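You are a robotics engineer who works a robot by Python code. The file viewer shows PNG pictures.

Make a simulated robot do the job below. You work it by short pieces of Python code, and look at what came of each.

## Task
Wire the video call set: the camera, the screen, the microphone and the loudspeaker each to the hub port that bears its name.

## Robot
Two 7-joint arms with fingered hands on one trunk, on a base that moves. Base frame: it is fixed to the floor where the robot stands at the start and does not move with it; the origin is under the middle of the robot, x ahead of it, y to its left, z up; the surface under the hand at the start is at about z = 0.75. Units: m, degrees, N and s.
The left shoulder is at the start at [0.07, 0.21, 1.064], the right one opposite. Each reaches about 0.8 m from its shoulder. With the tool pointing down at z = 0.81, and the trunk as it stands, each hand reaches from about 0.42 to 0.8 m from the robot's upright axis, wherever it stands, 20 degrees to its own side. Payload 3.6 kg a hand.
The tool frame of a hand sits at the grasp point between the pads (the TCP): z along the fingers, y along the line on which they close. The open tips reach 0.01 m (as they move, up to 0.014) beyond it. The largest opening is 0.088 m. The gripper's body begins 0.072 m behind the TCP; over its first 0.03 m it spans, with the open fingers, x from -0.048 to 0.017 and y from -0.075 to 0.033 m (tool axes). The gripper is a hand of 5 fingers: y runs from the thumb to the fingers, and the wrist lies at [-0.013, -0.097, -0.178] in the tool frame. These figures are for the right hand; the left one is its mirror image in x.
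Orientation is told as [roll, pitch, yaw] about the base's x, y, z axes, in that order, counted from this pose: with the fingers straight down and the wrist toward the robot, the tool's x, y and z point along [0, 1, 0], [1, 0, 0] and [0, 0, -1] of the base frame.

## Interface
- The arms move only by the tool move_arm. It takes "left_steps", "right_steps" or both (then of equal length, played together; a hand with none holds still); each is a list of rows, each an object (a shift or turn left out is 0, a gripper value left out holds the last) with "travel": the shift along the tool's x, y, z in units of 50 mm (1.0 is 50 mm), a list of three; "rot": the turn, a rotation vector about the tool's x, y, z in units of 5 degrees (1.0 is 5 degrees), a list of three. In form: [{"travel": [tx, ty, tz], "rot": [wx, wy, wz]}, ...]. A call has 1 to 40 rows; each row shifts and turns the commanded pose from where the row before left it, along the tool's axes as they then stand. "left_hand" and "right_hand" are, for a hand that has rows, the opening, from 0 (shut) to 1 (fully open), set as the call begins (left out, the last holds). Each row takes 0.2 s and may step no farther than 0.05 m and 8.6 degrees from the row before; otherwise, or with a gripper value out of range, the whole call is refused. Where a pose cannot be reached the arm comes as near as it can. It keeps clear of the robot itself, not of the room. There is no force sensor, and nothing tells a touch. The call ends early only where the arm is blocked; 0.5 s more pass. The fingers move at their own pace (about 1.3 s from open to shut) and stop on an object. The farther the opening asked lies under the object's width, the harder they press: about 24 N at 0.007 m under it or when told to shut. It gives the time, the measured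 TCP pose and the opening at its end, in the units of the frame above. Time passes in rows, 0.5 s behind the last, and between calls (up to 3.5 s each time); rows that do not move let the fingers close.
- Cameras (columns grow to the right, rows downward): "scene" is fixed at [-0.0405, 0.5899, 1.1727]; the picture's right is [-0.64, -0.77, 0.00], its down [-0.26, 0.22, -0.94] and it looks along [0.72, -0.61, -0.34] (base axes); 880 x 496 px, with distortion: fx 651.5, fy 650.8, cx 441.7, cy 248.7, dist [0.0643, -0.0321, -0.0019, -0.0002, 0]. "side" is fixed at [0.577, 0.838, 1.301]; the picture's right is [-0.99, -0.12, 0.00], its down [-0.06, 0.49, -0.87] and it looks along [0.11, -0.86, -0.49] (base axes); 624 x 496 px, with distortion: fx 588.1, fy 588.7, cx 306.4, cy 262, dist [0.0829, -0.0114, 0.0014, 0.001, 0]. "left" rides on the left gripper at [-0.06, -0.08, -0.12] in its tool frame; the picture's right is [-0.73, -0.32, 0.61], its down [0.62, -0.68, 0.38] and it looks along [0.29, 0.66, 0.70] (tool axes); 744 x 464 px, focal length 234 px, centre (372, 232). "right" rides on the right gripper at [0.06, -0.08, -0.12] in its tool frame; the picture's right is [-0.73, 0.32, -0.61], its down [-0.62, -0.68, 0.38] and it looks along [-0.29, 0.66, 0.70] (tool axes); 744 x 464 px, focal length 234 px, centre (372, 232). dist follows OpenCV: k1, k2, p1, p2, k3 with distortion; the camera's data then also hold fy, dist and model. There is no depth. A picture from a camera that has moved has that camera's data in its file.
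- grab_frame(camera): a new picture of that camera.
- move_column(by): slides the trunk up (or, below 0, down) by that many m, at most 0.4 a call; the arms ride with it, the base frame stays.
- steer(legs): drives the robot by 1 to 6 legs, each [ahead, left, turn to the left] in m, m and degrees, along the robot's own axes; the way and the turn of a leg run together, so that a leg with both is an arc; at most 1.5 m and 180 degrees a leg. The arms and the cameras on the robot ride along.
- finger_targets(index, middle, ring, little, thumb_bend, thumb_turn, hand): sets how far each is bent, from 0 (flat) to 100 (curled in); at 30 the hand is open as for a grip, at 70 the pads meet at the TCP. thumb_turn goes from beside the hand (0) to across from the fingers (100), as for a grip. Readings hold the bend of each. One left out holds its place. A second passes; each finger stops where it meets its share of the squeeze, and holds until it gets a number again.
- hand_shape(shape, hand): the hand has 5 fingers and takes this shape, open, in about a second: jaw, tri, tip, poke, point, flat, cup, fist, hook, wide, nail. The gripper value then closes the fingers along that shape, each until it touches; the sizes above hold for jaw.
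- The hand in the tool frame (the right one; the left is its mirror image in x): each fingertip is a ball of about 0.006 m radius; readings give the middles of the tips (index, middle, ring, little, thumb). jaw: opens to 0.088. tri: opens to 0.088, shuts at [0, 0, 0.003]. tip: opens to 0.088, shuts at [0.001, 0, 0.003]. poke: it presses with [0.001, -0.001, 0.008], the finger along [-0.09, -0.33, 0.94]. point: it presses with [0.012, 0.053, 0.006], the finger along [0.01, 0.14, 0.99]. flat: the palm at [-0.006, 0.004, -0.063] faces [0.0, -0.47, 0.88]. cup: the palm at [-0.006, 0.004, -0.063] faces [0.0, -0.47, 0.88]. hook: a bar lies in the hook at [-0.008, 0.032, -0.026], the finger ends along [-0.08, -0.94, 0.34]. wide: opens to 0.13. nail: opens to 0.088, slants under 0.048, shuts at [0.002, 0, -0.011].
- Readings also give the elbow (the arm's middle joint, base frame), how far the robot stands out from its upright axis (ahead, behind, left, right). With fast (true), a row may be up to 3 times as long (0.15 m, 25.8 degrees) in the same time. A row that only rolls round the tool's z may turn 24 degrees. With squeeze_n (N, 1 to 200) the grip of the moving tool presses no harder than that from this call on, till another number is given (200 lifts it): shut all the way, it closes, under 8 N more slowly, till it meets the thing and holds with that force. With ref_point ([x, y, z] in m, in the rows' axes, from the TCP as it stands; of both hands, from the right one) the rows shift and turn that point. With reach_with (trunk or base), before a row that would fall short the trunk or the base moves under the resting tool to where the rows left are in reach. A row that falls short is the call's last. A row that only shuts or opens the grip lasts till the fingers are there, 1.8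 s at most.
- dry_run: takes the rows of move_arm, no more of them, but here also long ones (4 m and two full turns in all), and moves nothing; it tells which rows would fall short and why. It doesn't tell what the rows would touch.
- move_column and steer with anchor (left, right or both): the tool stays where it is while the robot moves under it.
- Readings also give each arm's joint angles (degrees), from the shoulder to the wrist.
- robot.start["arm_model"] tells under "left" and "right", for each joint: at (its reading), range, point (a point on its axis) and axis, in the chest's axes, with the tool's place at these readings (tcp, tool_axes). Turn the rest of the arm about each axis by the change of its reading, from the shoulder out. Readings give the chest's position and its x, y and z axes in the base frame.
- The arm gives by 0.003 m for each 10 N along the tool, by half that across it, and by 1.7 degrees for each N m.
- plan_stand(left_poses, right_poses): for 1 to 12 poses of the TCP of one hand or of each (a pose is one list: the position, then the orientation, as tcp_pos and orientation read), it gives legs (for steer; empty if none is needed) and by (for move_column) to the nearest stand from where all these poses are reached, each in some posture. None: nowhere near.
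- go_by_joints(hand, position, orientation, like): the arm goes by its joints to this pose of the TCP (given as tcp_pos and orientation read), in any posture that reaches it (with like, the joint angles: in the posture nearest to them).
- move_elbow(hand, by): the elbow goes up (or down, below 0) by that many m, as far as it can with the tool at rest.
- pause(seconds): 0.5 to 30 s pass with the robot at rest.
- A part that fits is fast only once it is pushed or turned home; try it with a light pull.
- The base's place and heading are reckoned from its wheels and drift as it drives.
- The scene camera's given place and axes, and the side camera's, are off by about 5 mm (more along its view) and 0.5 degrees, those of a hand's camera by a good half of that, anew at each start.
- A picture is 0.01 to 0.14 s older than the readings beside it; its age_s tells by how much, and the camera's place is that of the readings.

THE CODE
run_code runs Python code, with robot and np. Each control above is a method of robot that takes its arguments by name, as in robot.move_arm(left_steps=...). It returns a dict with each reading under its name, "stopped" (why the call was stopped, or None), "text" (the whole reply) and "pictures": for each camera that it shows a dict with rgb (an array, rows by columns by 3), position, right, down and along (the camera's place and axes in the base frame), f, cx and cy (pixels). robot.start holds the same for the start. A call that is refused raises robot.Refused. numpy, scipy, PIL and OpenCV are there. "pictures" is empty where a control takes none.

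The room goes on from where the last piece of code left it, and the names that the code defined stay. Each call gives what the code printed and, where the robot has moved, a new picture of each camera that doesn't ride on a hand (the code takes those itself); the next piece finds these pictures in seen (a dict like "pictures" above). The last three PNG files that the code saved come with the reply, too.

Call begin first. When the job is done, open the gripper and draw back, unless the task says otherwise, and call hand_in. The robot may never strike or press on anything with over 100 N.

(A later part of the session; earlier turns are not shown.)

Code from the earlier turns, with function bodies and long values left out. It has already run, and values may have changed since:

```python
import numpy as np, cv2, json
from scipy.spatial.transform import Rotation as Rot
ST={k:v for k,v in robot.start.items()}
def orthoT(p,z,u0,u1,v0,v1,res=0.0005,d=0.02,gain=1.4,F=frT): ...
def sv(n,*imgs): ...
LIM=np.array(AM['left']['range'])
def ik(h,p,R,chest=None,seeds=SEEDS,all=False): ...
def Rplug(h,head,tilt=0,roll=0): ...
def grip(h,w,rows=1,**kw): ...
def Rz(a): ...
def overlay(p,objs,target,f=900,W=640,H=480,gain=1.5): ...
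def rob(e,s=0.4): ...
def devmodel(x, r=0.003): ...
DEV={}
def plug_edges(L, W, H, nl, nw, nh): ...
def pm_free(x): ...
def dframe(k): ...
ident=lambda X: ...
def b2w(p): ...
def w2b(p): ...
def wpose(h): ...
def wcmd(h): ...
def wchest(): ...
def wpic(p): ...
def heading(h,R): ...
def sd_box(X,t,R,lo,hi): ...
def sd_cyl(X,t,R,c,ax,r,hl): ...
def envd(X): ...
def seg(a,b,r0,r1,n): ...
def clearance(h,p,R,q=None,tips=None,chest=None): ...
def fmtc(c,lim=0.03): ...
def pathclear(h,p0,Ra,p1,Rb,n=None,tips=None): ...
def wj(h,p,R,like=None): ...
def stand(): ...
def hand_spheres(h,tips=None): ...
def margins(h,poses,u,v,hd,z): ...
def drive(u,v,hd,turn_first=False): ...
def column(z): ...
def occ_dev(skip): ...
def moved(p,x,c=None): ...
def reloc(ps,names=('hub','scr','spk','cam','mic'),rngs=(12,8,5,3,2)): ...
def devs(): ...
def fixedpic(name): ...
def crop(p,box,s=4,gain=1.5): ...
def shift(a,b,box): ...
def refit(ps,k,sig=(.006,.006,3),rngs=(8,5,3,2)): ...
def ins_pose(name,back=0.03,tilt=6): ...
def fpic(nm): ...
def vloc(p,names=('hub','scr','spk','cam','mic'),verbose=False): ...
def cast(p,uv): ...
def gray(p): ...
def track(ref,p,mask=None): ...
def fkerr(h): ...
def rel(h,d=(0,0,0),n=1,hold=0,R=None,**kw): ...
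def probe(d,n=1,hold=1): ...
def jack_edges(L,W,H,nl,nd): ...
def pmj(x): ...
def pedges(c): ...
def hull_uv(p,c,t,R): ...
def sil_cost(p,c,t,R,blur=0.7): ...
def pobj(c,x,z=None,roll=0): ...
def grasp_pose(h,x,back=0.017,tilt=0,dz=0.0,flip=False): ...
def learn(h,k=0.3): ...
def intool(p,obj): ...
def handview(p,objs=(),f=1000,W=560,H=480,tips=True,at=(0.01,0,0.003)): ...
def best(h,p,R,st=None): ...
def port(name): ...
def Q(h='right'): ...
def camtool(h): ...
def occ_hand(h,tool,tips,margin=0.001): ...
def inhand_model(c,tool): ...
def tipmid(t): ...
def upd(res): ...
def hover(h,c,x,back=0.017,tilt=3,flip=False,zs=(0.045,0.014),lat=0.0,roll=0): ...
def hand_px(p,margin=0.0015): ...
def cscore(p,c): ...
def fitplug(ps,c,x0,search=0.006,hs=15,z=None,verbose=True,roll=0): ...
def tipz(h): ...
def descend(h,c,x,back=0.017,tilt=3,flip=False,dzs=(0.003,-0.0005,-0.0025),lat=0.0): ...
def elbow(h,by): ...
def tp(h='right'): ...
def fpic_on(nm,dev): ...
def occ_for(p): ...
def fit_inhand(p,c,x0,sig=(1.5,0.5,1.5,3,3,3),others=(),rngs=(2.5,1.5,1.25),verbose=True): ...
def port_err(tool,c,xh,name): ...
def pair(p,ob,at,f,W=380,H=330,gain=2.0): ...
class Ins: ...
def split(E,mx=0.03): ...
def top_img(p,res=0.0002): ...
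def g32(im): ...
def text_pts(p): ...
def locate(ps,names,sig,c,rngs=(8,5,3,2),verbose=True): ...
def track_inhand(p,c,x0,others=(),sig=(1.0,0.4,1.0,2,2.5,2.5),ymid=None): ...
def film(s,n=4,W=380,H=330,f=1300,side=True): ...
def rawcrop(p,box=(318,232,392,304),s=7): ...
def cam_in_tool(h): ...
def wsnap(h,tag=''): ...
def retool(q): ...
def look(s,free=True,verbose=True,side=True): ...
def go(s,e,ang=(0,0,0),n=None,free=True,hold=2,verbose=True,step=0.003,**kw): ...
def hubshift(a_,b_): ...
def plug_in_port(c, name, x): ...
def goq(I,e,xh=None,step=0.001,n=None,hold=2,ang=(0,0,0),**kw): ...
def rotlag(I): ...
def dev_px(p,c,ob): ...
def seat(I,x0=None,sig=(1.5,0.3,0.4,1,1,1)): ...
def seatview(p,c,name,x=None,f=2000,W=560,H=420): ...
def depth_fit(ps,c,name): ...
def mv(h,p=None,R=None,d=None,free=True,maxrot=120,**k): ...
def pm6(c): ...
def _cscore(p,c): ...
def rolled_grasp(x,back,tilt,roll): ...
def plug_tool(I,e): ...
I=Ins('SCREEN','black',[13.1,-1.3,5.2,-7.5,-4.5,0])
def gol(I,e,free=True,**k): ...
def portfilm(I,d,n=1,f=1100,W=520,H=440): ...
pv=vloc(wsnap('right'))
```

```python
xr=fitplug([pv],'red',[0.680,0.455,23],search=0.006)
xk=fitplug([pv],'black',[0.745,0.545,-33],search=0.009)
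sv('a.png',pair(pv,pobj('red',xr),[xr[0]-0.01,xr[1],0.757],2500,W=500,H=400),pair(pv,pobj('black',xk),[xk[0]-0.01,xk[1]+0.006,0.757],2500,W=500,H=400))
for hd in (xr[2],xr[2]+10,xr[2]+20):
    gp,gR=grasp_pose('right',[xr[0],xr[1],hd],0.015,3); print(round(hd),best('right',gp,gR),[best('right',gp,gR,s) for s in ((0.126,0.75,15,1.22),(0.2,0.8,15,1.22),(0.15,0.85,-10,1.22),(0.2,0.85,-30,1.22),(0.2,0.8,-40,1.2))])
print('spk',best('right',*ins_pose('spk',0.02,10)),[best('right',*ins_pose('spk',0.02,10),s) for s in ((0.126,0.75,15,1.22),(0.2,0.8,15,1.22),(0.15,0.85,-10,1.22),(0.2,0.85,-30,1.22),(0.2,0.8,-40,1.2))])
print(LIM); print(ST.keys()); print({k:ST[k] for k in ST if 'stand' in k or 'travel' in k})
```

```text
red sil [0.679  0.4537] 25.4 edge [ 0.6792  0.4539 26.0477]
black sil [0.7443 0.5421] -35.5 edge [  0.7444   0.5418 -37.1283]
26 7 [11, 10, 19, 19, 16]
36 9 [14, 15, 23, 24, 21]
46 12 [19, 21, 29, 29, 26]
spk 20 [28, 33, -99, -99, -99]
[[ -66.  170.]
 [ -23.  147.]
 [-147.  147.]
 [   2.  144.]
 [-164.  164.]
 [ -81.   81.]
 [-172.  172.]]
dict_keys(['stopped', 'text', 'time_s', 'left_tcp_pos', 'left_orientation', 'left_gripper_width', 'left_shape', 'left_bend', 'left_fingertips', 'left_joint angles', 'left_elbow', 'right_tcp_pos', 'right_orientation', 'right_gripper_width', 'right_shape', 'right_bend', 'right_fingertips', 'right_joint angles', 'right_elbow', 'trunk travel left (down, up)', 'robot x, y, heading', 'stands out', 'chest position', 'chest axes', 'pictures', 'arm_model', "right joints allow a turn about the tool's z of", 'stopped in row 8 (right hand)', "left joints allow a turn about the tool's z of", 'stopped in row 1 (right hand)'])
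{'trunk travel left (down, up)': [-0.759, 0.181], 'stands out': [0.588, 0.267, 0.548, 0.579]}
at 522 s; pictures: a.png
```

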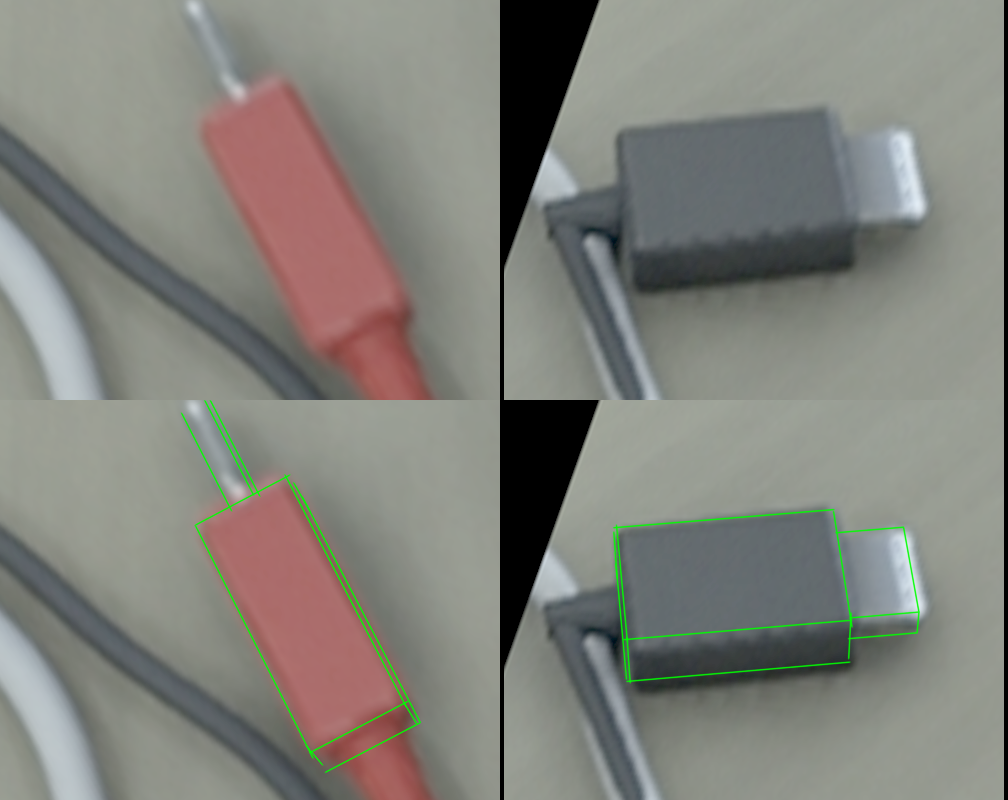

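```python
def back_pose(dev,gap=0.014,tilt=10,z=0.787):
    t,R=dframe(dev); return t+R@[DEV[dev][3]+gap,0,0]+[0,0,z-t[2]],Rplug('left',DEV[dev][2]+180,tilt)
print(dframe('spk')[0],back_pose('spk')[0])
gp,gR=grasp_pose('right',xr,0.015,3)
res=[]
for u in (0.12,0.2):
  for v in (0.70,0.76,0.82):
    for hd in (0,15):
      for z in (1.15,1.22):
        s=(u,v,hd,z); res.append((min(best('right',gp,gR,s),best('right',*ins_pose('spk',0.02,10),s)),s))
print(sorted(res)[::-1][:6])
for dev in ('spk','scr'):
  res=[]
  for u in (0.15,0.25):
    for v in (0.3,0.4,0.5,0.6):
      for hd in (-60,-40,-20):
        s=(u,v,hd,1.18); a_=margins('right',[ins_pose(dev,0.02,10)],*s)[0]
        if a_>5: res.append((min(a_,margins('left',[back_pose(dev)],*s)[0]),a_,s))
  print(dev,sorted(res)[::-1][:6])
```

```text
[0.4941 0.0361 0.    ] [0.6078 0.0392 0.787 ]
[(17, (0.12, 0.82, 15, 1.22)), (17, (0.12, 0.82, 0, 1.22)), (13, (0.12, 0.82, 0, 1.15)), (13, (0.12, 0.76, 0, 1.22)), (12, (0.2, 0.82, 15, 1.22)), (12, (0.12, 0.76, 15, 1.22))]
spk [(20, 20, (0.25, 0.6, -60, 1.18)), (14, 14, (0.15, 0.5, -60, 1.18)), (11, 11, (0.25, 0.5, -60, 1.18)), (7, 7, (0.15, 0.4, -60, 1.18)), (-99, 23, (0.15, 0.6, -60, 1.18)), (-99, 18, (0.15, 0.6, -40, 1.18))]
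scr [(-99, 17, (0.25, 0.5, -20, 1.18)), (-99, 11, (0.25, 0.4, -20, 1.18)), (-99, 6, (0.25, 0.3, -20, 1.18))]
at 522 s; pictures: none, as the robot has not moved
```

```python
mv('right',[0.66,0.30,0.95],Rplug('right',60,0))
drive(0.125,0.80,14.8)
pa=wsnap('right')
mv('right',[0.60,0.30,0.95],Rplug('right',40,0))
pb=wsnap('right')
ps=reloc([pa,pb])
sv('a.png',overlay(ps[1],devs(),[0.68,0.2,0.8],f=350,W=800,H=600))
print(Q())
```

```text
right at [0.6616 0.2989 0.9507] hd 60.1 err [ 1.6 -1.1  0.7] [ 0.1 -0.   0.1] marg 24 | 
stand [ 0.1272  0.7963 14.574 ] t 524.3
right at [0.6009 0.2974 0.9513] hd 40.0 err [ 0.9 -2.6  1.3] [ 0.3 -0.  -0. ] marg 33 | 
  WARNING shoulder [ 21.4 112.  -59.3 111.2  49.2 -45.8 102. ]
locate mm [ 0.59  2.45 -0.  ] deg [-0.  -0.   0.1] n 382 med 0.4 text [-0.08  0.05 -0.05  0.   -0.08  0.03 -0.06 -0.02 -0.02 -0.03  0.02 -0.   -0.01 -0.03]
stand [ 0.1267  0.7978 14.6721]
[ 21.4 112.  -59.3 111.2  49.2 -45.8 102. ]
at 526 s; pictures: scene, side, a.png
```

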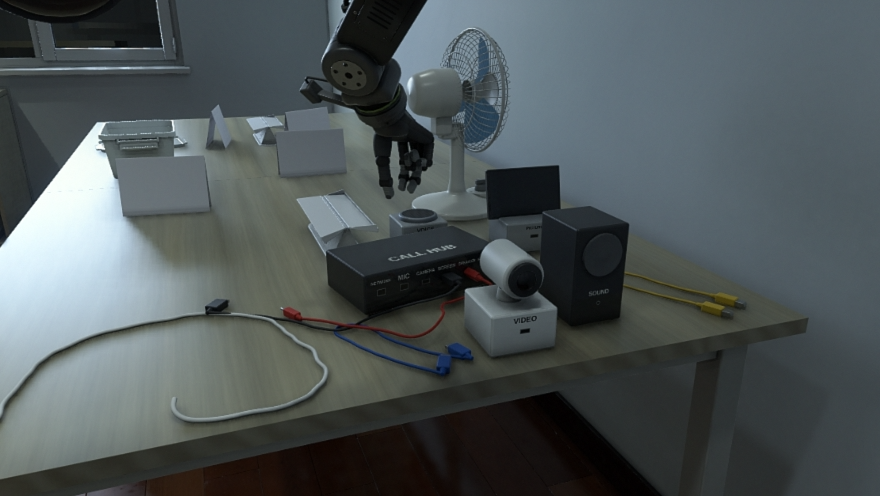

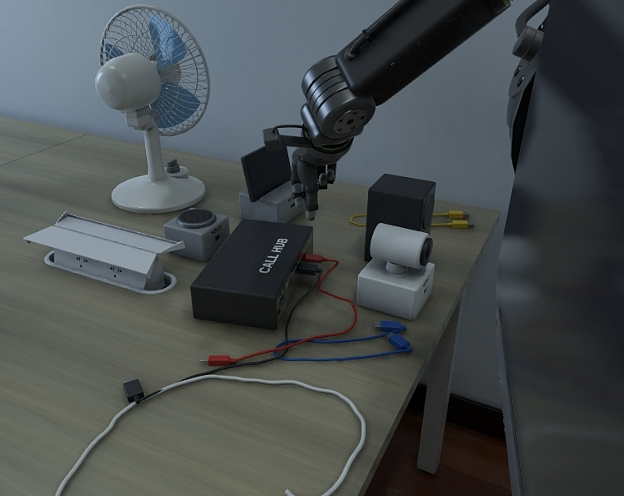

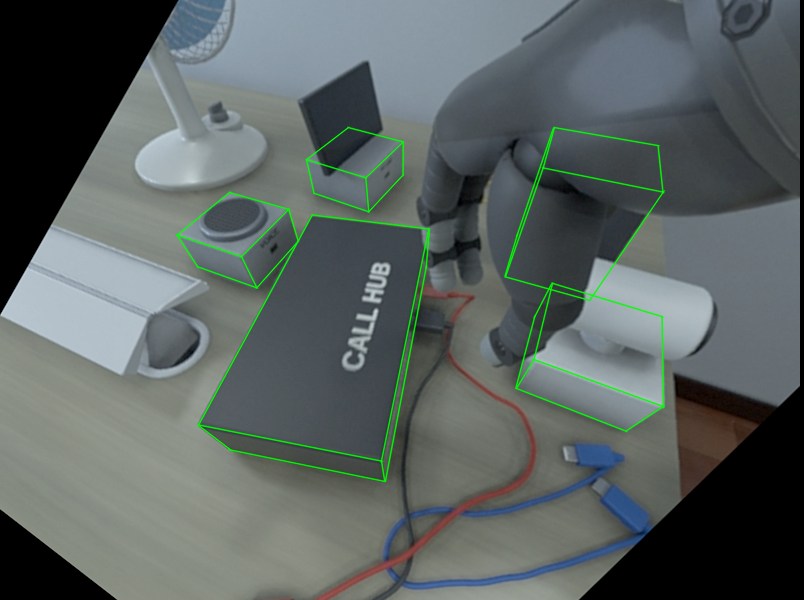

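```python
sv('b.png',orthoT(ps[1],0.757,0.38,0.66,0.18,0.46,res=0.0004,F=ident))
gp,gR=grasp_pose('right',xr,0.015,3)
print(ik('right',gp,gR,wchest(),seeds=[Q()]))
mv('right',gp+[0,0,0.12],gR)
print(Q())
grip('right',0.022)
xr,pic=hover('right','red',xr,back=0.015,zs=(0.045,))
sv('a.png',handview(pic,[pobj('red',xr)],f=700,at=(0.01,0,0.04)))
```

```text
(10.349513052023056, array([ 42.0892,  65.9095, -81.5727,  90.252 ,  29.8191, -70.6505, 127.3929]))
right at [0.6649 0.4454 0.8835] hd 25.9 err [-0.7 -1.9  1.5] [ 0.1 -0.3 -0.2] marg 0 | 
[ 61.3  78.8 -88.6 107.9  39.7 -80.7 122.2]
right width 0.0208 bend [59.0, 60.0, 95.0, 96.0, 60.0, 100.0] 
   tips mm [[6.1, 17.1, 4.4], [-8.2, 16.4, 3.0], [-21.0, -5.8, -46.2], [-30.9, -7.0, -51.1], [-0.4, -17.1, 2.4]]
right at [0.6642 0.4477 0.8064] hd 26.0 err [-1.3  0.4 -0.6] [ 0.1  0.  -0.1] marg 8 | 
red sil [0.68   0.4562] 24.6 edge [ 0.6798  0.456  24.6491]
at 531 s; pictures: scene, side, b.png, a.png
```

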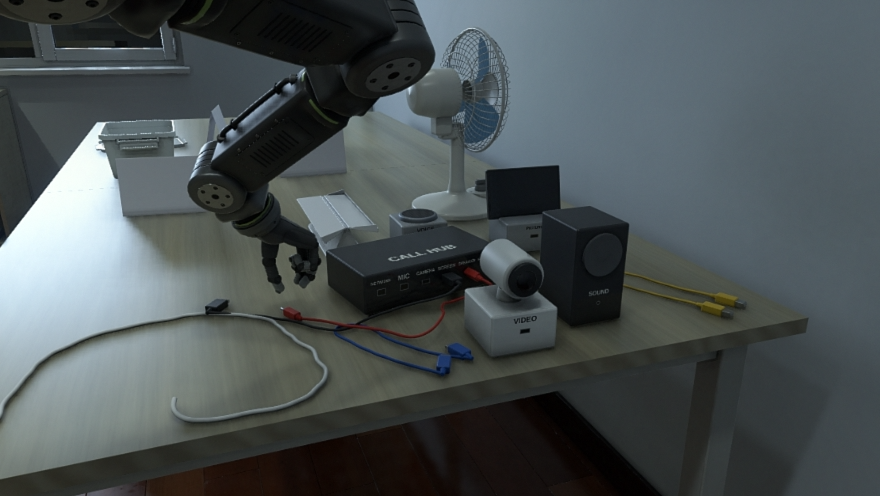

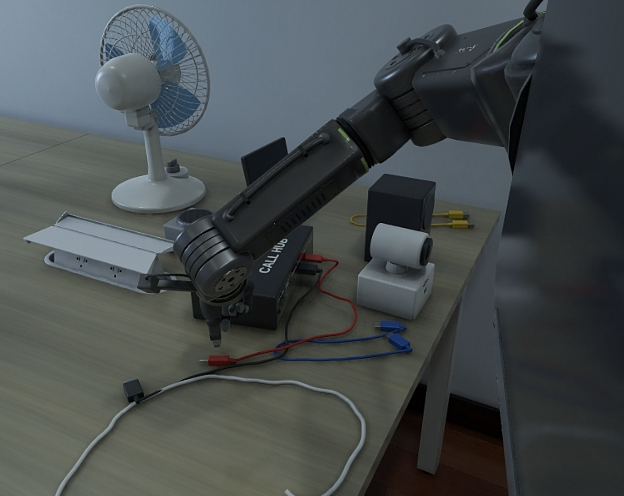

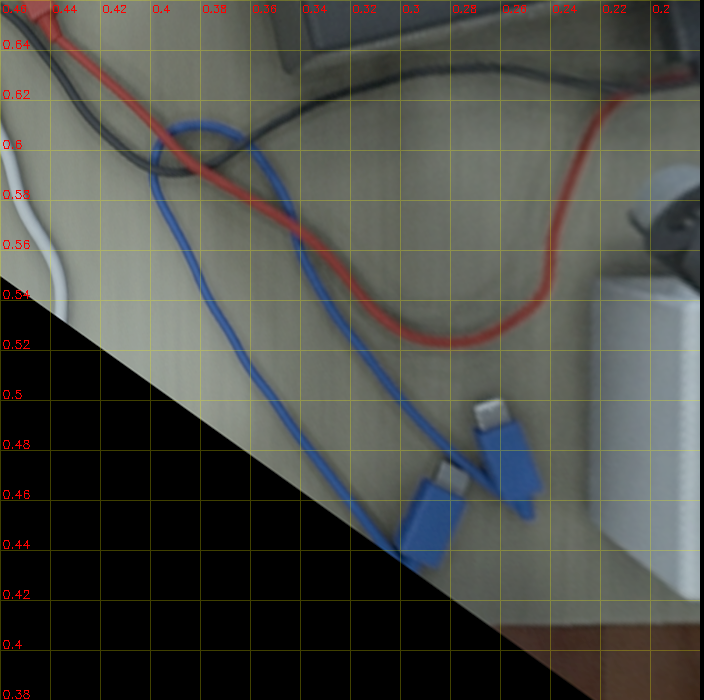

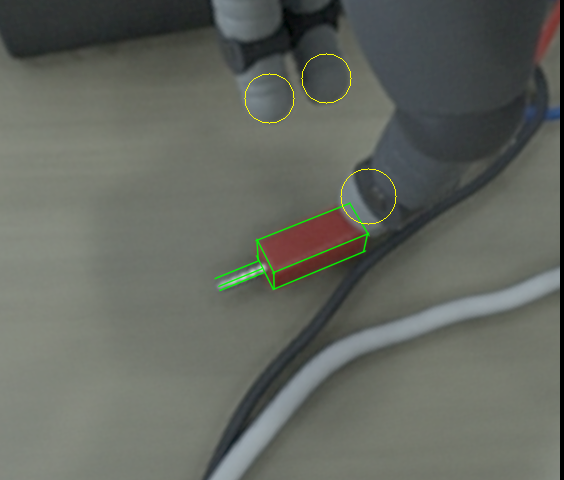

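```python
def portho(pic,x,z=0.7545,res=0.0001,a0=-0.05,a1=0.025,b=0.035):
    F=lambda X:(Rz(x[2])@(X*[1,1,0]).T).T+[x[0],x[1],0]+X*[0,0,1]
    return orthoT(pic,z,a0,a1,-b,b,res=res,d=0.01,gain=1.6,F=F)
sv('a.png',portho(pic,xr))
```

```text
at 531 s; pictures: a.png
```

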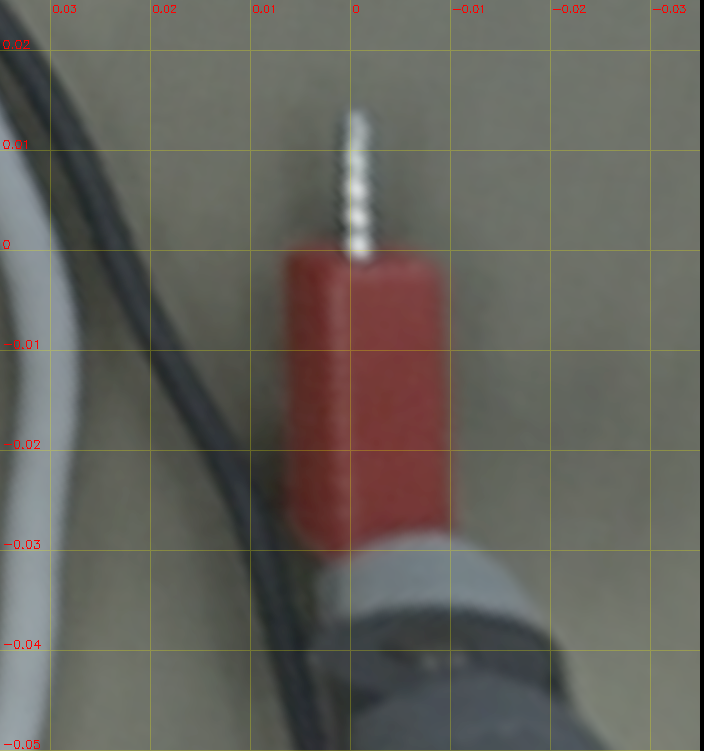

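```python
grip('right',0.036)
ty=-ST['right_fingertips'][4][1]
def thumb_at(x,bx,by,dz,tilt=3):
    gp,gR=grasp_pose('right',x,-bx,tilt); return gp+[0,0,dz]-gR[:,1]*(by-ty),gR
mv('right',*thumb_at(xr,0.0,0.014,0.015),hold=2)
pic=wsnap('right'); xr=fitplug([pic],'red',xr,search=0.003,hs=0)
mv('right',*thumb_at(xr,0.0,0.014,0.003),hold=2,ignore=('table',),step=0.005); print(tipz('right'))
pic=wsnap('right')
sv('a.png',handview(pic,[pobj('red',xr)],f=900))
```

```text
right width 0.0342 bend [53.0, 54.0, 95.0, 96.0, 55.0, 100.0] 
   tips mm [[6.9, 24.2, 4.3], [-6.4, 23.3, 3.3], [-21.0, -5.8, -46.2], [-30.9, -7.0, -51.1], [0.4, -23.9, 1.8]]
right at [0.6833 0.447  0.7762] hd 25.1 err [-0.5  0.1 -0.8] [0.1 0.  0.4] marg 12 | table-index 14
red sil [0.6799 0.4559] 26.4 edge [ 0.6798  0.4557 23.3437]
right at [0.683  0.4456 0.7643] hd 23.5 err [-0.6 -0.9 -0.7] [0.1 0.1 0.1] marg 12 | table-index 2
[ 8.3124  8.6398 10.5643]
at 534 s; pictures: scene, side, a.png
```

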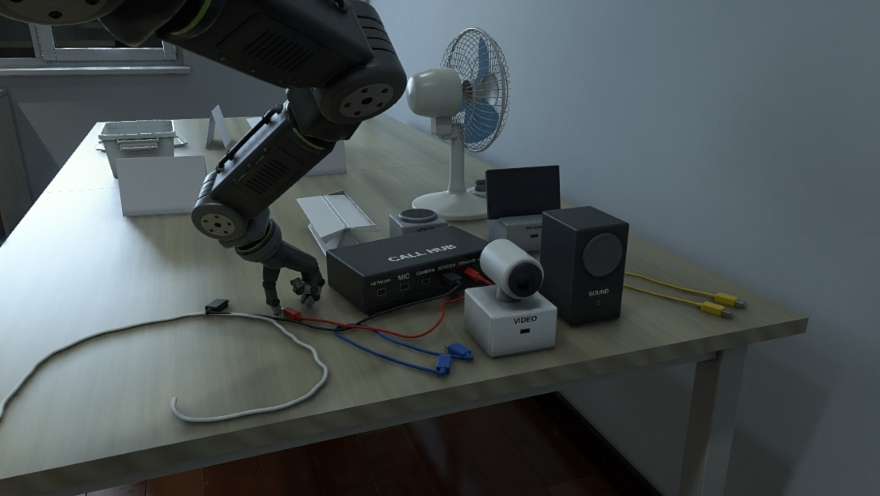

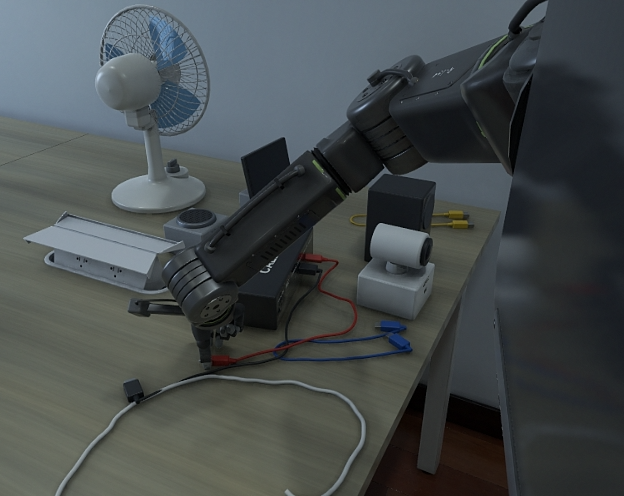

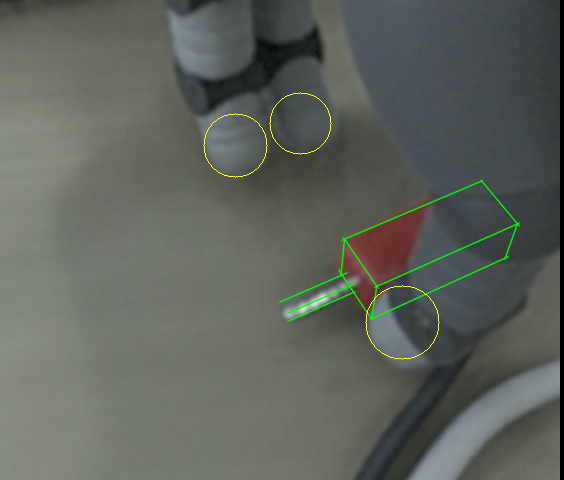

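```python
xr[2]=25.0
Rr_=Rplug('right',xr[2],3,-4)
mv('right',thumb_at(xr,0.0,0.014,0.0014)[0],Rr_,hold=2,ignore=('table',),step=0.005,free=False); print(tipz('right'))
mv('right',thumb_at(xr,-0.010,0.027,0.0014)[0],Rr_,hold=1,ignore=('table',),step=0.004,free=False); print(tipz('right'))
mv('right',thumb_at(xr,-0.022,0.027,0.0014)[0],Rr_,hold=1,ignore=('table',),step=0.004,free=False); print(tipz('right'))
mv('right',*thumb_at(xr,-0.016,0.022,0.03),ignore=('table',),step=0.01)
grip('right',0.022)
xr,pic=hover('right','red',xr,back=0.015,zs=(0.045,))
sv('a.png',portho(pic,xr))
```

```text
right at [0.6844 0.446  0.762 ] hd 25.2 err [ 0.6 -0.7 -1.4] [-0.1  0.  -0. ] marg 10 | table-thumb 1
[7.7949 8.0556 6.5183]
right at [0.67   0.4536 0.7638] hd 25.2 err [ 0.7 -0.6  0.4] [-0.2  0.  -0. ] marg 8 | table-thumb 2
[9.6376 9.8966 8.2769]
right at [0.6584 0.4488 0.7632] hd 25.2 err [-0.1 -0.3 -0.2] [-0.1  0.  -0. ] marg 8 | table-thumb 1
[8.9949 9.2556 7.0736]
right at [0.6651 0.4466 0.7919] hd 25.0 err [-0.9 -0.5 -0.1] [-0.2 -0.1 -0. ] marg 9 | 
right width 0.023 bend [60.0, 60.0, 95.0, 96.0, 59.0, 100.0] 
   tips mm [[7.7, 17.0, 3.1], [-7.7, 16.4, 2.3], [-21.0, -5.8, -46.2], [-30.6, -6.4, -51.2], [-0.3, -16.8, 2.0]]
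right at [0.6659 0.4506 0.8042] hd 25.0 err [-0.1  1.3 -2.8] [-0.2 -0.1 -0. ] marg 7 | 
red sil [0.6803 0.4569] 26.0 edge [ 0.68    0.4571 27.1848]
at 541 s; pictures: scene, side, a.png
```

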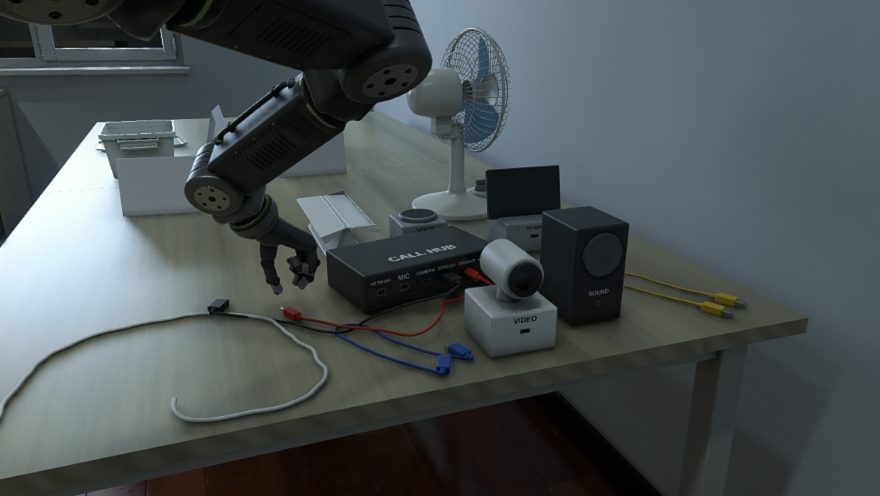

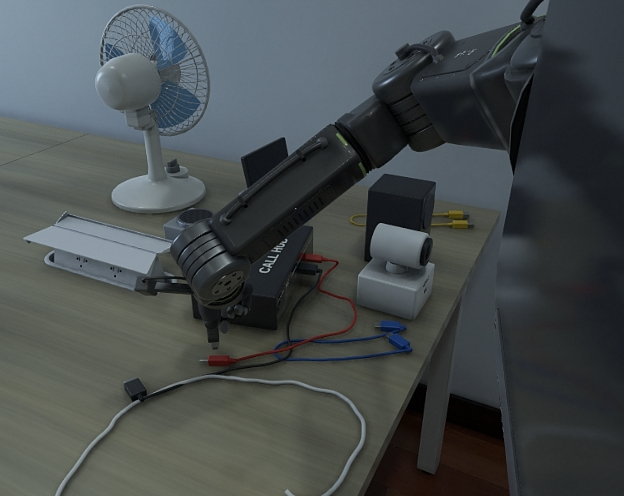

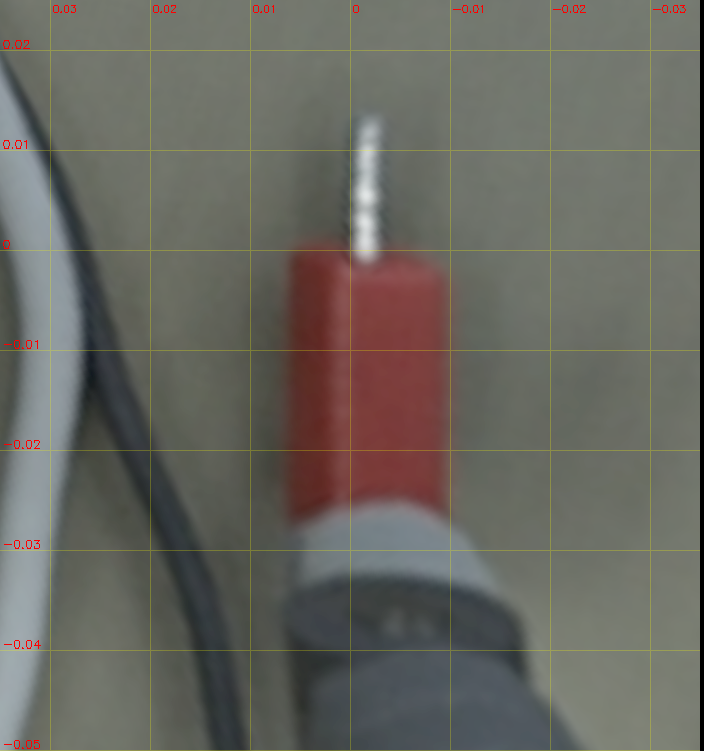

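```python
xr[2]=25.5
descend('right','red',xr,back=0.015,dzs=(0.005,0.0008),lat=0.001)
pic=wsnap('right'); im0=handview(pic,[pobj('red',xr)],f=1000)
grip('right',0,squeeze_n=12)
pic=wsnap('right'); xh=np.r_[intool(pic,pobj('red',xr))] if False else None
sv('a.png',im0,handview(pic,[pobj('red',xr)],f=1000))
```

```text
right at [0.6654 0.4497 0.7678] hd 25.6 err [-1.3  0.   0.8] [-0.  -0.1  0.1] marg 12 | table-thumb 6
   tip heights [13.2 13.1 12. ]
right at [0.6656 0.4503 0.763 ] hd 25.6 err [-1.1  0.6  0.2] [-0.  -0.1  0.1] marg 12 | table-thumb 1
   tip heights [8.4 8.3 7.2]
right width 0.0087 bend [66.0, 66.0, 97.0, 98.0, 67.0, 100.0] 
   tips mm [[6.9, 10.5, 3.2], [-7.4, 10.9, 2.6], [-21.2, -6.1, -48.8], [-30.3, -7.1, -53.7], [0.4, -8.0, 2.2]]
at 545 s; pictures: scene, side, a.png
```

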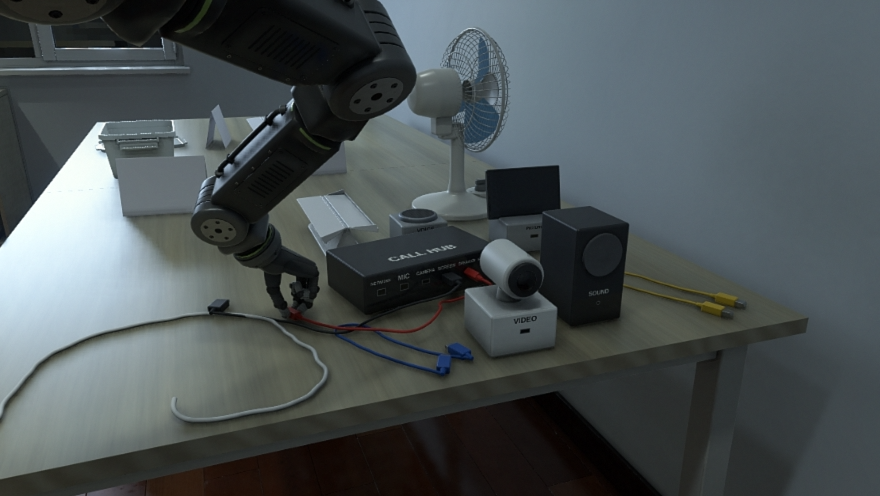

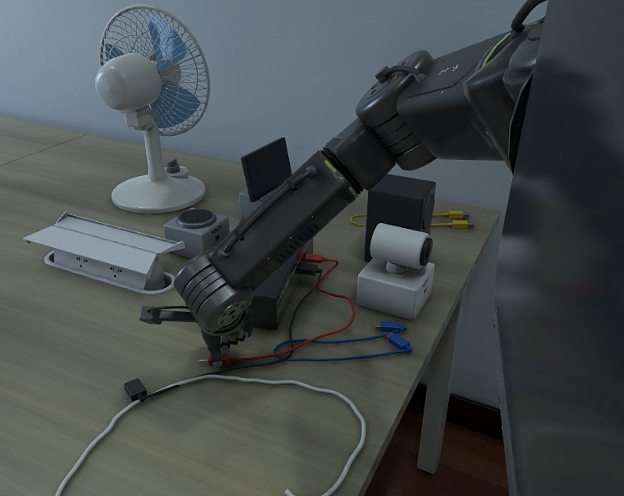

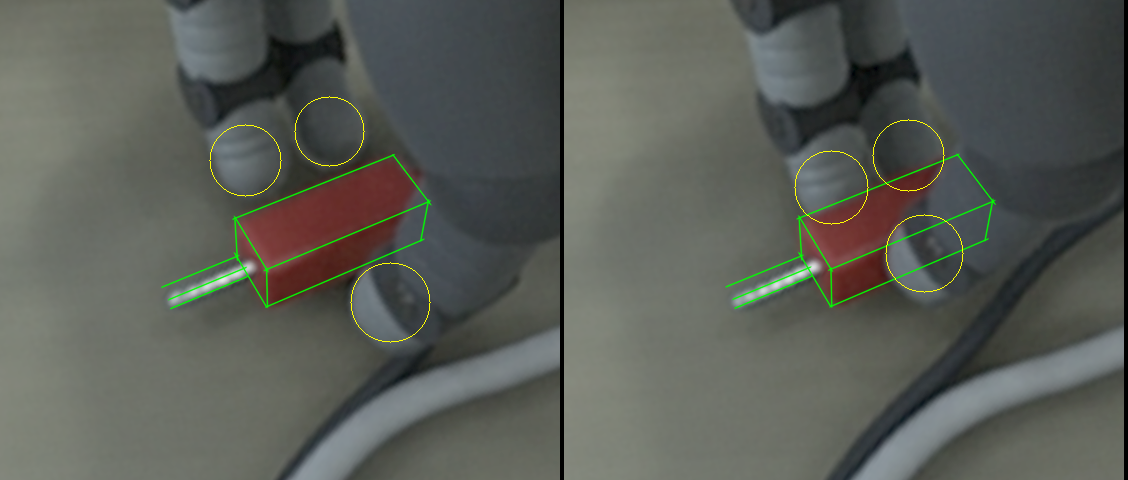

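```python
def xh_from(pic,ob):
    t,R=pic['tool']; return np.r_[R.T@(ob[1]-t)*1000,Rot.from_matrix(R.T@ob[2]@np.diag([1,-1,-1.])).as_euler('xyz',degrees=True)]
xh0=xh_from(pic,pobj('red',xr)); print(xh0.round(1))
xh1=fit_inhand(pic,'red',xh0)
mv('right',d=[0,0,0.03],ignore=('table',),step=0.008)
pic=wsnap('right'); xh=track_inhand(pic,'red',xh1); print(xh.round(1),tp())
mv('right',[0.62,0.36,0.87],Rplug('right',25,3),step=0.015)
pic2=wsnap('right'); xh2=track_inhand(pic2,'red',xh); print(xh2.round(1),tp())
sv('a.png',handview(pic,[inhand_model('red',pic['tool'])(xh)],f=1200),handview(pic2,[inhand_model('red',pic2['tool'])(xh2)],f=1200))
```

```text
[15.1  0.2  6.2  0.1 -3.1  0. ]
in hand [15.26  0.05  5.86 -0.84 -7.23  2.45] tip mid y 1.35
right at [0.6663 0.4499 0.7938] hd 25.5 err [-0.4  0.2  1. ] [-0.1 -0.2 -0. ] marg 9 | 
[15.2 -0.1  7.  -0.3 -8.6  3.1] ([[8.2, 10.6, 3.7], [-7.4, 10.9, 2.6], [0.1, -9.2, 2.6]], 0.0064)
right at [0.6207 0.3608 0.8724] hd 24.9 err [0.7 0.8 2.4] [-0.1 -0.  -0.1] marg 13 | 
[15.7 -0.1  7.1  0.8 -8.3  2.5] ([[6.8, 9.2, 4.0], [-6.3, 9.9, 3.3], [1.0, -8.8, 3.0]], 0.0066)
at 549 s; pictures: scene, side, a.png
```

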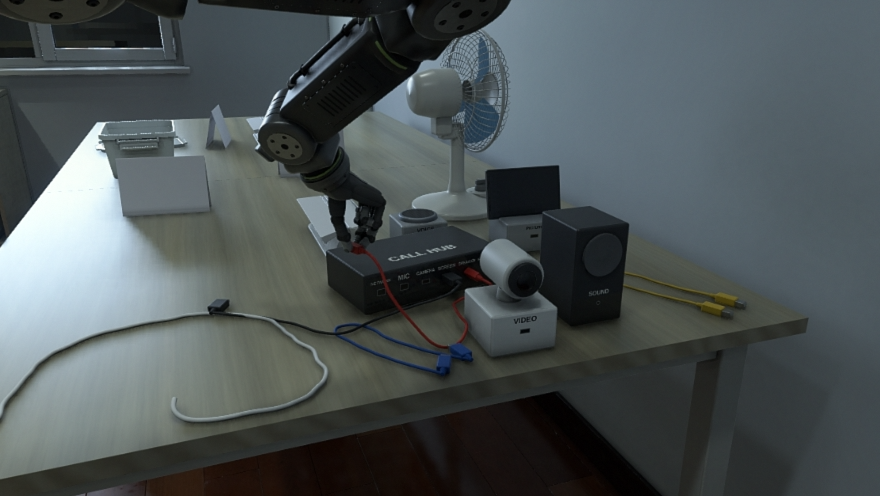

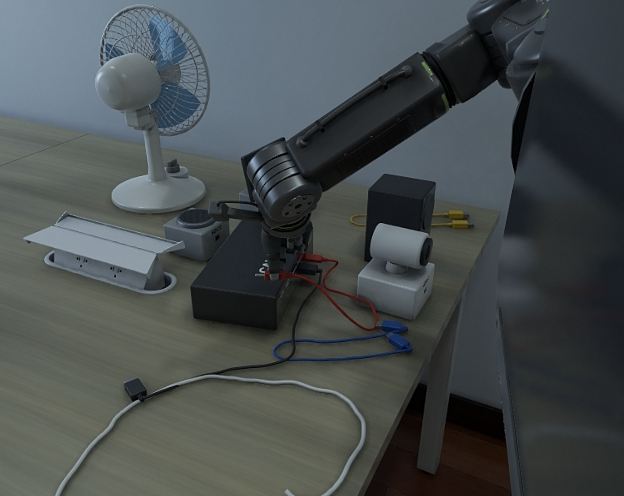

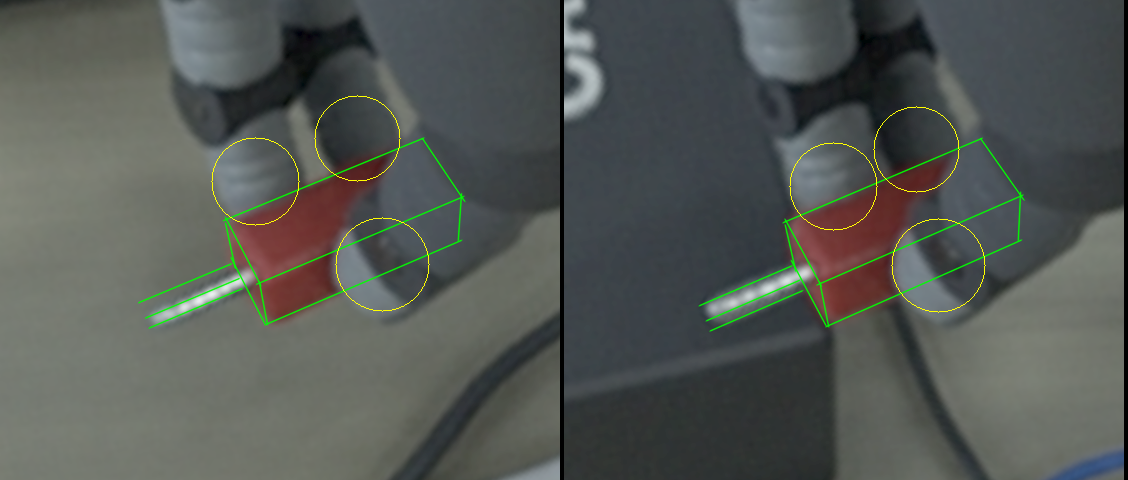

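```python
mv('right',[0.62,0.25,0.96],Rplug('right',22,3),step=0.015); print(Q())
mv('right',[0.61,0.10,1.0],Rplug('right',12,3),step=0.015); print(Q())
pic=wsnap('right'); xh2=track_inhand(pic,'red',xh2); print(xh2.round(1),tp())
sv('a.png',pic['rgb'])
```

```text
right at [0.619  0.2511 0.9584] hd 22.1 err [-1.   1.1 -1.6] [-0.1  0.2  0.1] marg 17 | 
  WARNING shoulder [ 65.4 103.2 -87.2  99.7  51.4 -63.7  96.9]
[ 65.4 103.2 -87.2  99.7  51.4 -63.7  96.9]
right at [0.6117 0.0973 0.998 ] hd 11.8 err [ 1.7 -2.7 -2. ] [-0.1 -0.  -0.2] marg 23 | 
[ 65.7  99.1 -81.9  65.2  65.2 -58.3  72.8]
[15.3 -0.   7.4 -0.5 -6.   1.3] ([[8.5, 10.6, 2.6], [-7.0, 11.4, 3.0], [1.1, -9.2, 2.8]], 0.0072)
at 554 s; pictures: scene, side, a.png
```

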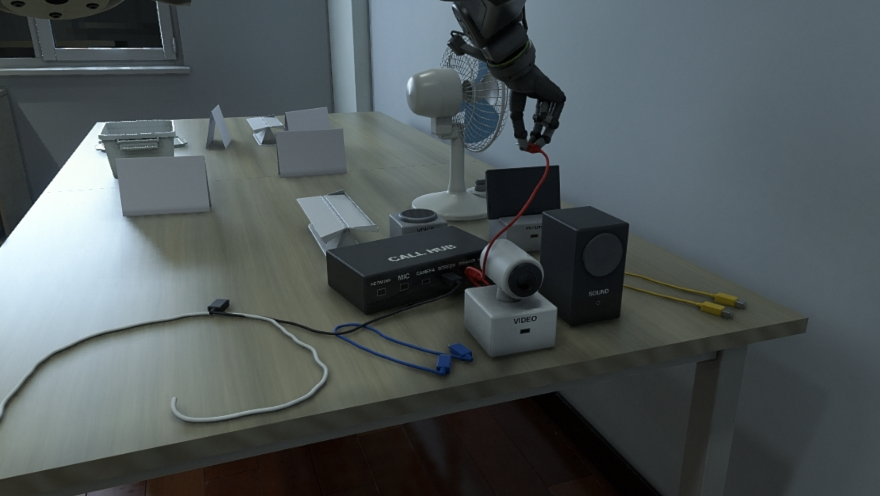

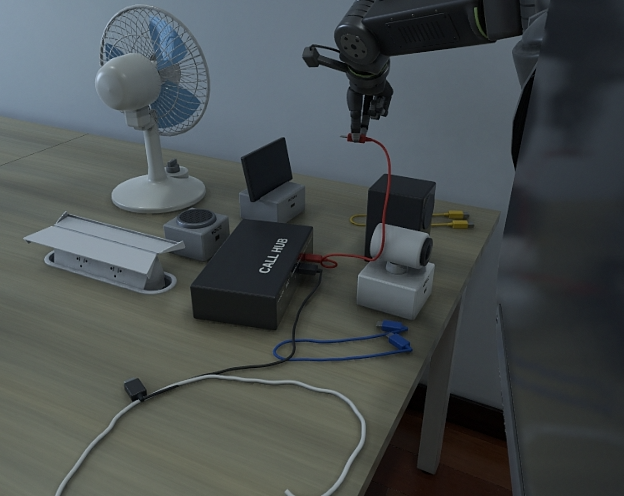

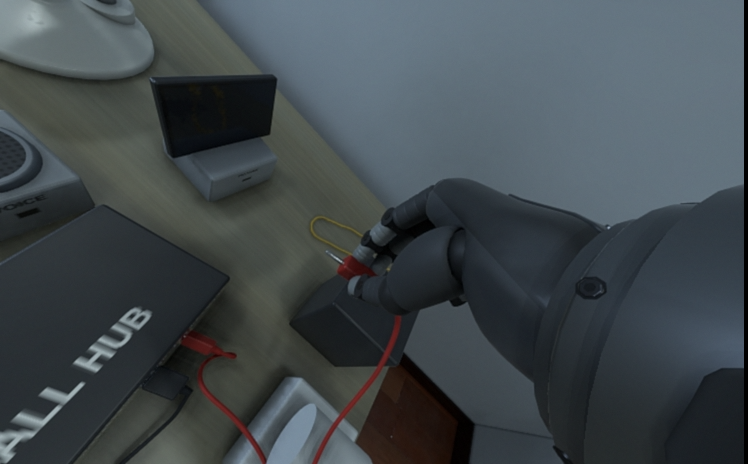

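```python
mv('right',[0.66,0.06,1.04],Rplug('right',15,3),step=0.012,hold=3); print(Q())
pic=wsnap('right'); xh2=track_inhand(pic,'red',xh2); print(xh2.round(1),tp())
sv('a.png',pic['rgb'])
```

```text
right at [0.662  0.0601 1.0418] hd 14.9 err [2.  0.1 1.8] [ 0.  -0.  -0.1] marg 20 | 
[ 76.2  81.1 -70.1  30.2  60.8 -61.3  45. ]
[15.   0.1  7.7 -0.1 -5.   0.1] ([[8.4, 8.7, 3.7], [-9.0, 9.7, 2.0], [1.4, -10.3, 3.7]], 0.0078)
at 557 s; pictures: scene, side, a.png
```

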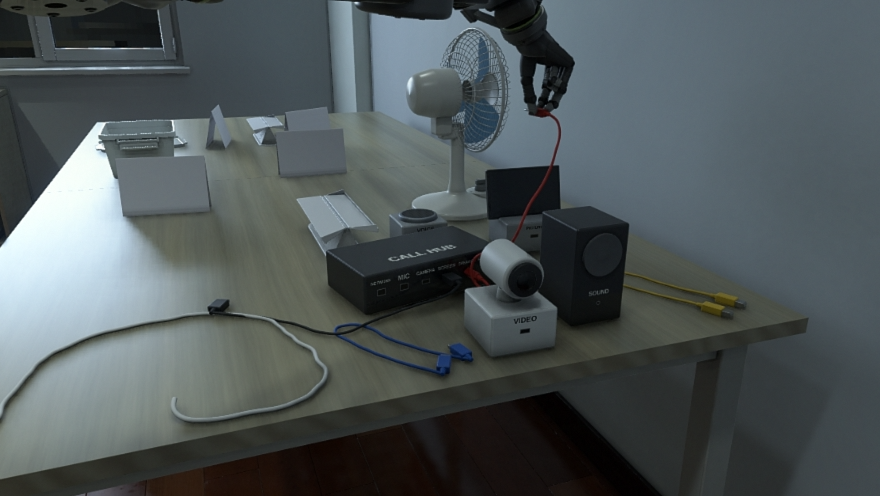

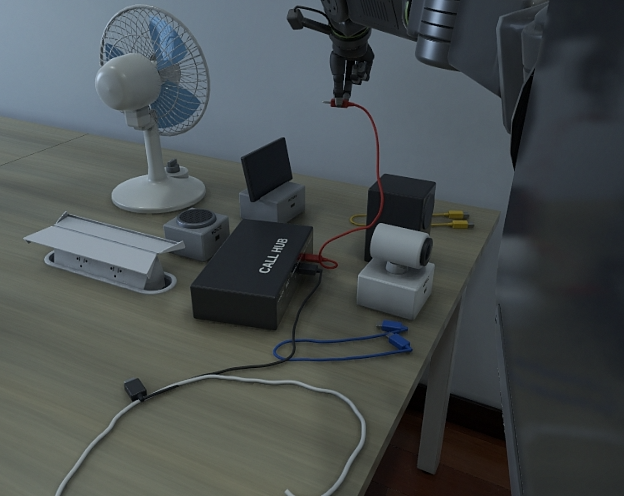

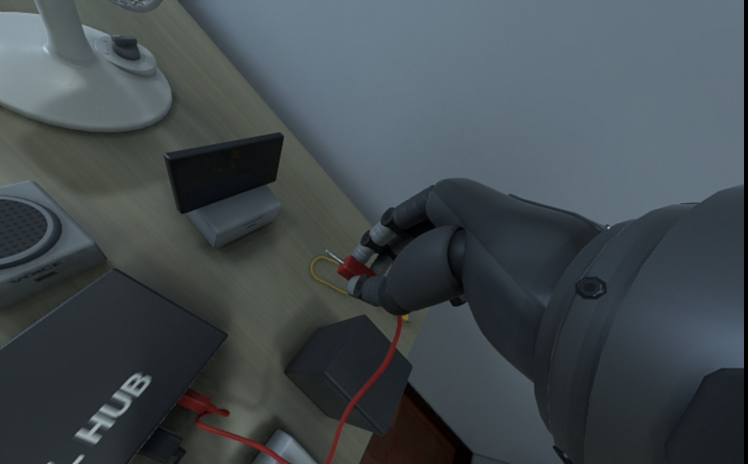

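```python
grip('right',0,squeeze_n=9)
mv('right',[0.56,0.07,0.99],Rplug('right',5,4),step=0.012); print(Q())
mv('right',[0.46,0.07,0.95],Rplug('right',1.5,6),step=0.012); print(Q())
pic=wsnap('right'); xh2=track_inhand(pic,'red',xh2); print(xh2.round(1),tp())
sv('a.png',pic['rgb'])
```

```text
right width 0.0069 bend [67.0, 66.0, 100.0, 100.0, 68.0, 100.0] 
   tips mm [[7.0, 9.5, 3.0], [-7.4, 9.8, 3.2], [-20.4, -3.8, -55.3], [-31.3, -5.0, -58.7], [1.4, -10.3, 3.7]]
right at [0.5597 0.0717 0.9894] hd 5.0 err [-0.3  1.7 -0.6] [ 0.1  0.2 -0. ] marg 26 | 
  WARNING shoulder [ 65.2 104.4 -87.6  66.9  67.8 -55.2  78. ]
[ 65.2 104.4 -87.6  66.9  67.8 -55.2  78. ]
right at [0.4605 0.0714 0.949 ] hd 1.7 err [ 0.5  1.4 -1. ] [-0.   0.   0.2] marg 30 | 
  WARNING shoulder [  63.3  117.5 -101.7   81.4   64.6  -42.    92.1]
[  63.3  117.5 -101.7   81.4   64.6  -42.    92.1]
[15.   0.1  7.3 -1.3 -3.8  0.9] ([[8.1, 9.9, 3.9], [-8.1, 11.7, 3.1], [-0.4, -8.7, 1.9]], 0.0065)
at 563 s; pictures: scene, side, a.png
```

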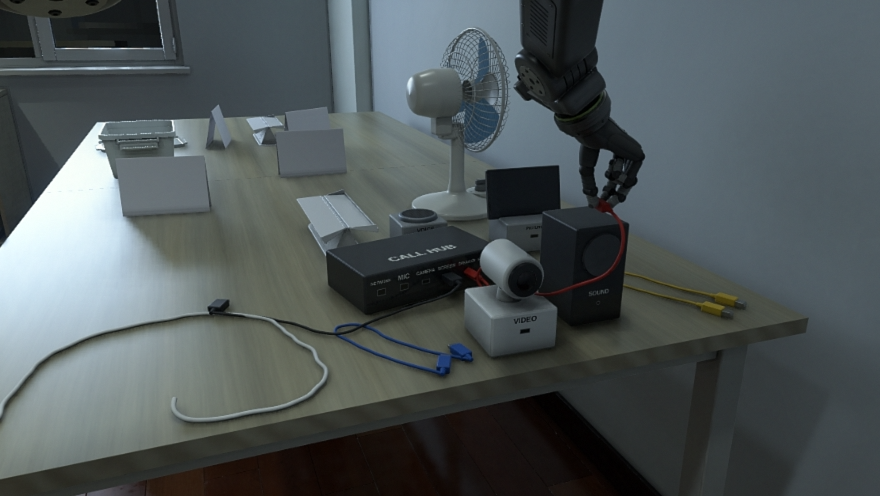

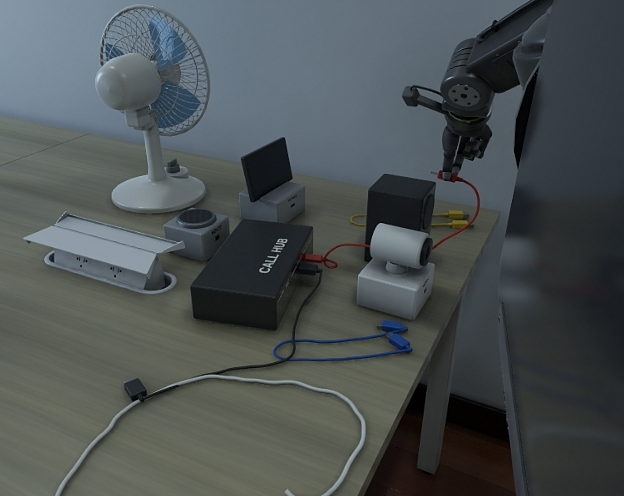

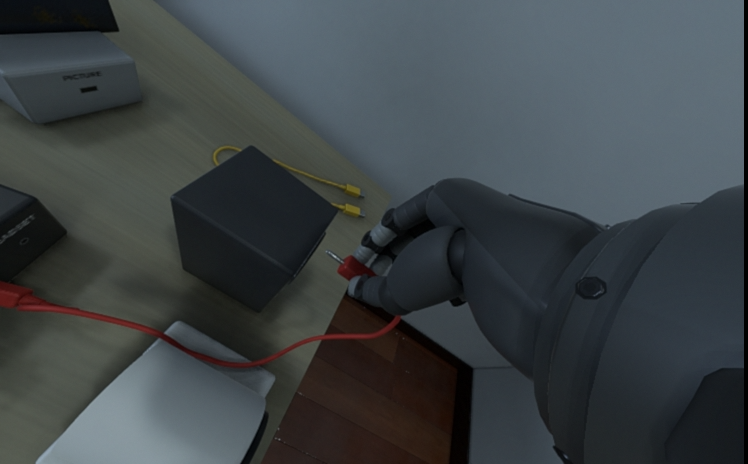

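```python
I=Ins('spk','red',[15.0,0,7.3,-0.5,-4.0,0.8])
for d_ in (-20,-5,5,8,13):
    p_,R_=I.target([d_,0,0]); m_,q_=ik('right',p_,R_,wchest(),seeds=[Q()]); print(d_,round(m_),q_.round(),fmtc(clearance('right',p_,R_,q_),0.03))
p_,R_=I.target([-30,0,0])
mv('right',p_+[0,0,0.06],R_,step=0.012); print(Q())
mv('right',p_,R_,step=0.012); print(Q())
pic=wsnap('right')
sv('a.png',pic['rgb'])
```

```text
-20 44 [  1.  85. -81.  46.  98. -12.  87.] cone-index 29, table-middle 29, spk-hcam 30
-5 41 [  4.  84. -80.  43.  99. -15.  83.] cone-index 14, spk-index 20, table-middle 29
5 39 [  6.  83. -79.  41.  99. -17.  81.] cone-index 4, spk-index 10, table-middle 29
8 38 [  7.  82. -79.  40. 100. -17.  80.] cone-index 1, spk-index 7, table-middle 29
13 37 [  8.  82. -79.  39. 100. -18.  79.] cone-index -4, spk-index 2, table-middle 29
right at [0.4345 0.0331 0.8509] hd 2.2 err [-0.2 -1.2 -0. ] [ 0.2 -0.3 -0.1] marg 18 | 
[  65.3  101.6 -128.9   59.8   79.5  -20.5   90.6]
right at [0.4354 0.0349 0.7903] hd 2.1 err [ 0.7  0.6 -0.6] [-0.1  0.3 -0.2] marg 6 | 
[  49.9   85.2 -140.5   47.7  115.6   -6.8   79.9]
at 568 s; pictures: scene, side, a.png
```

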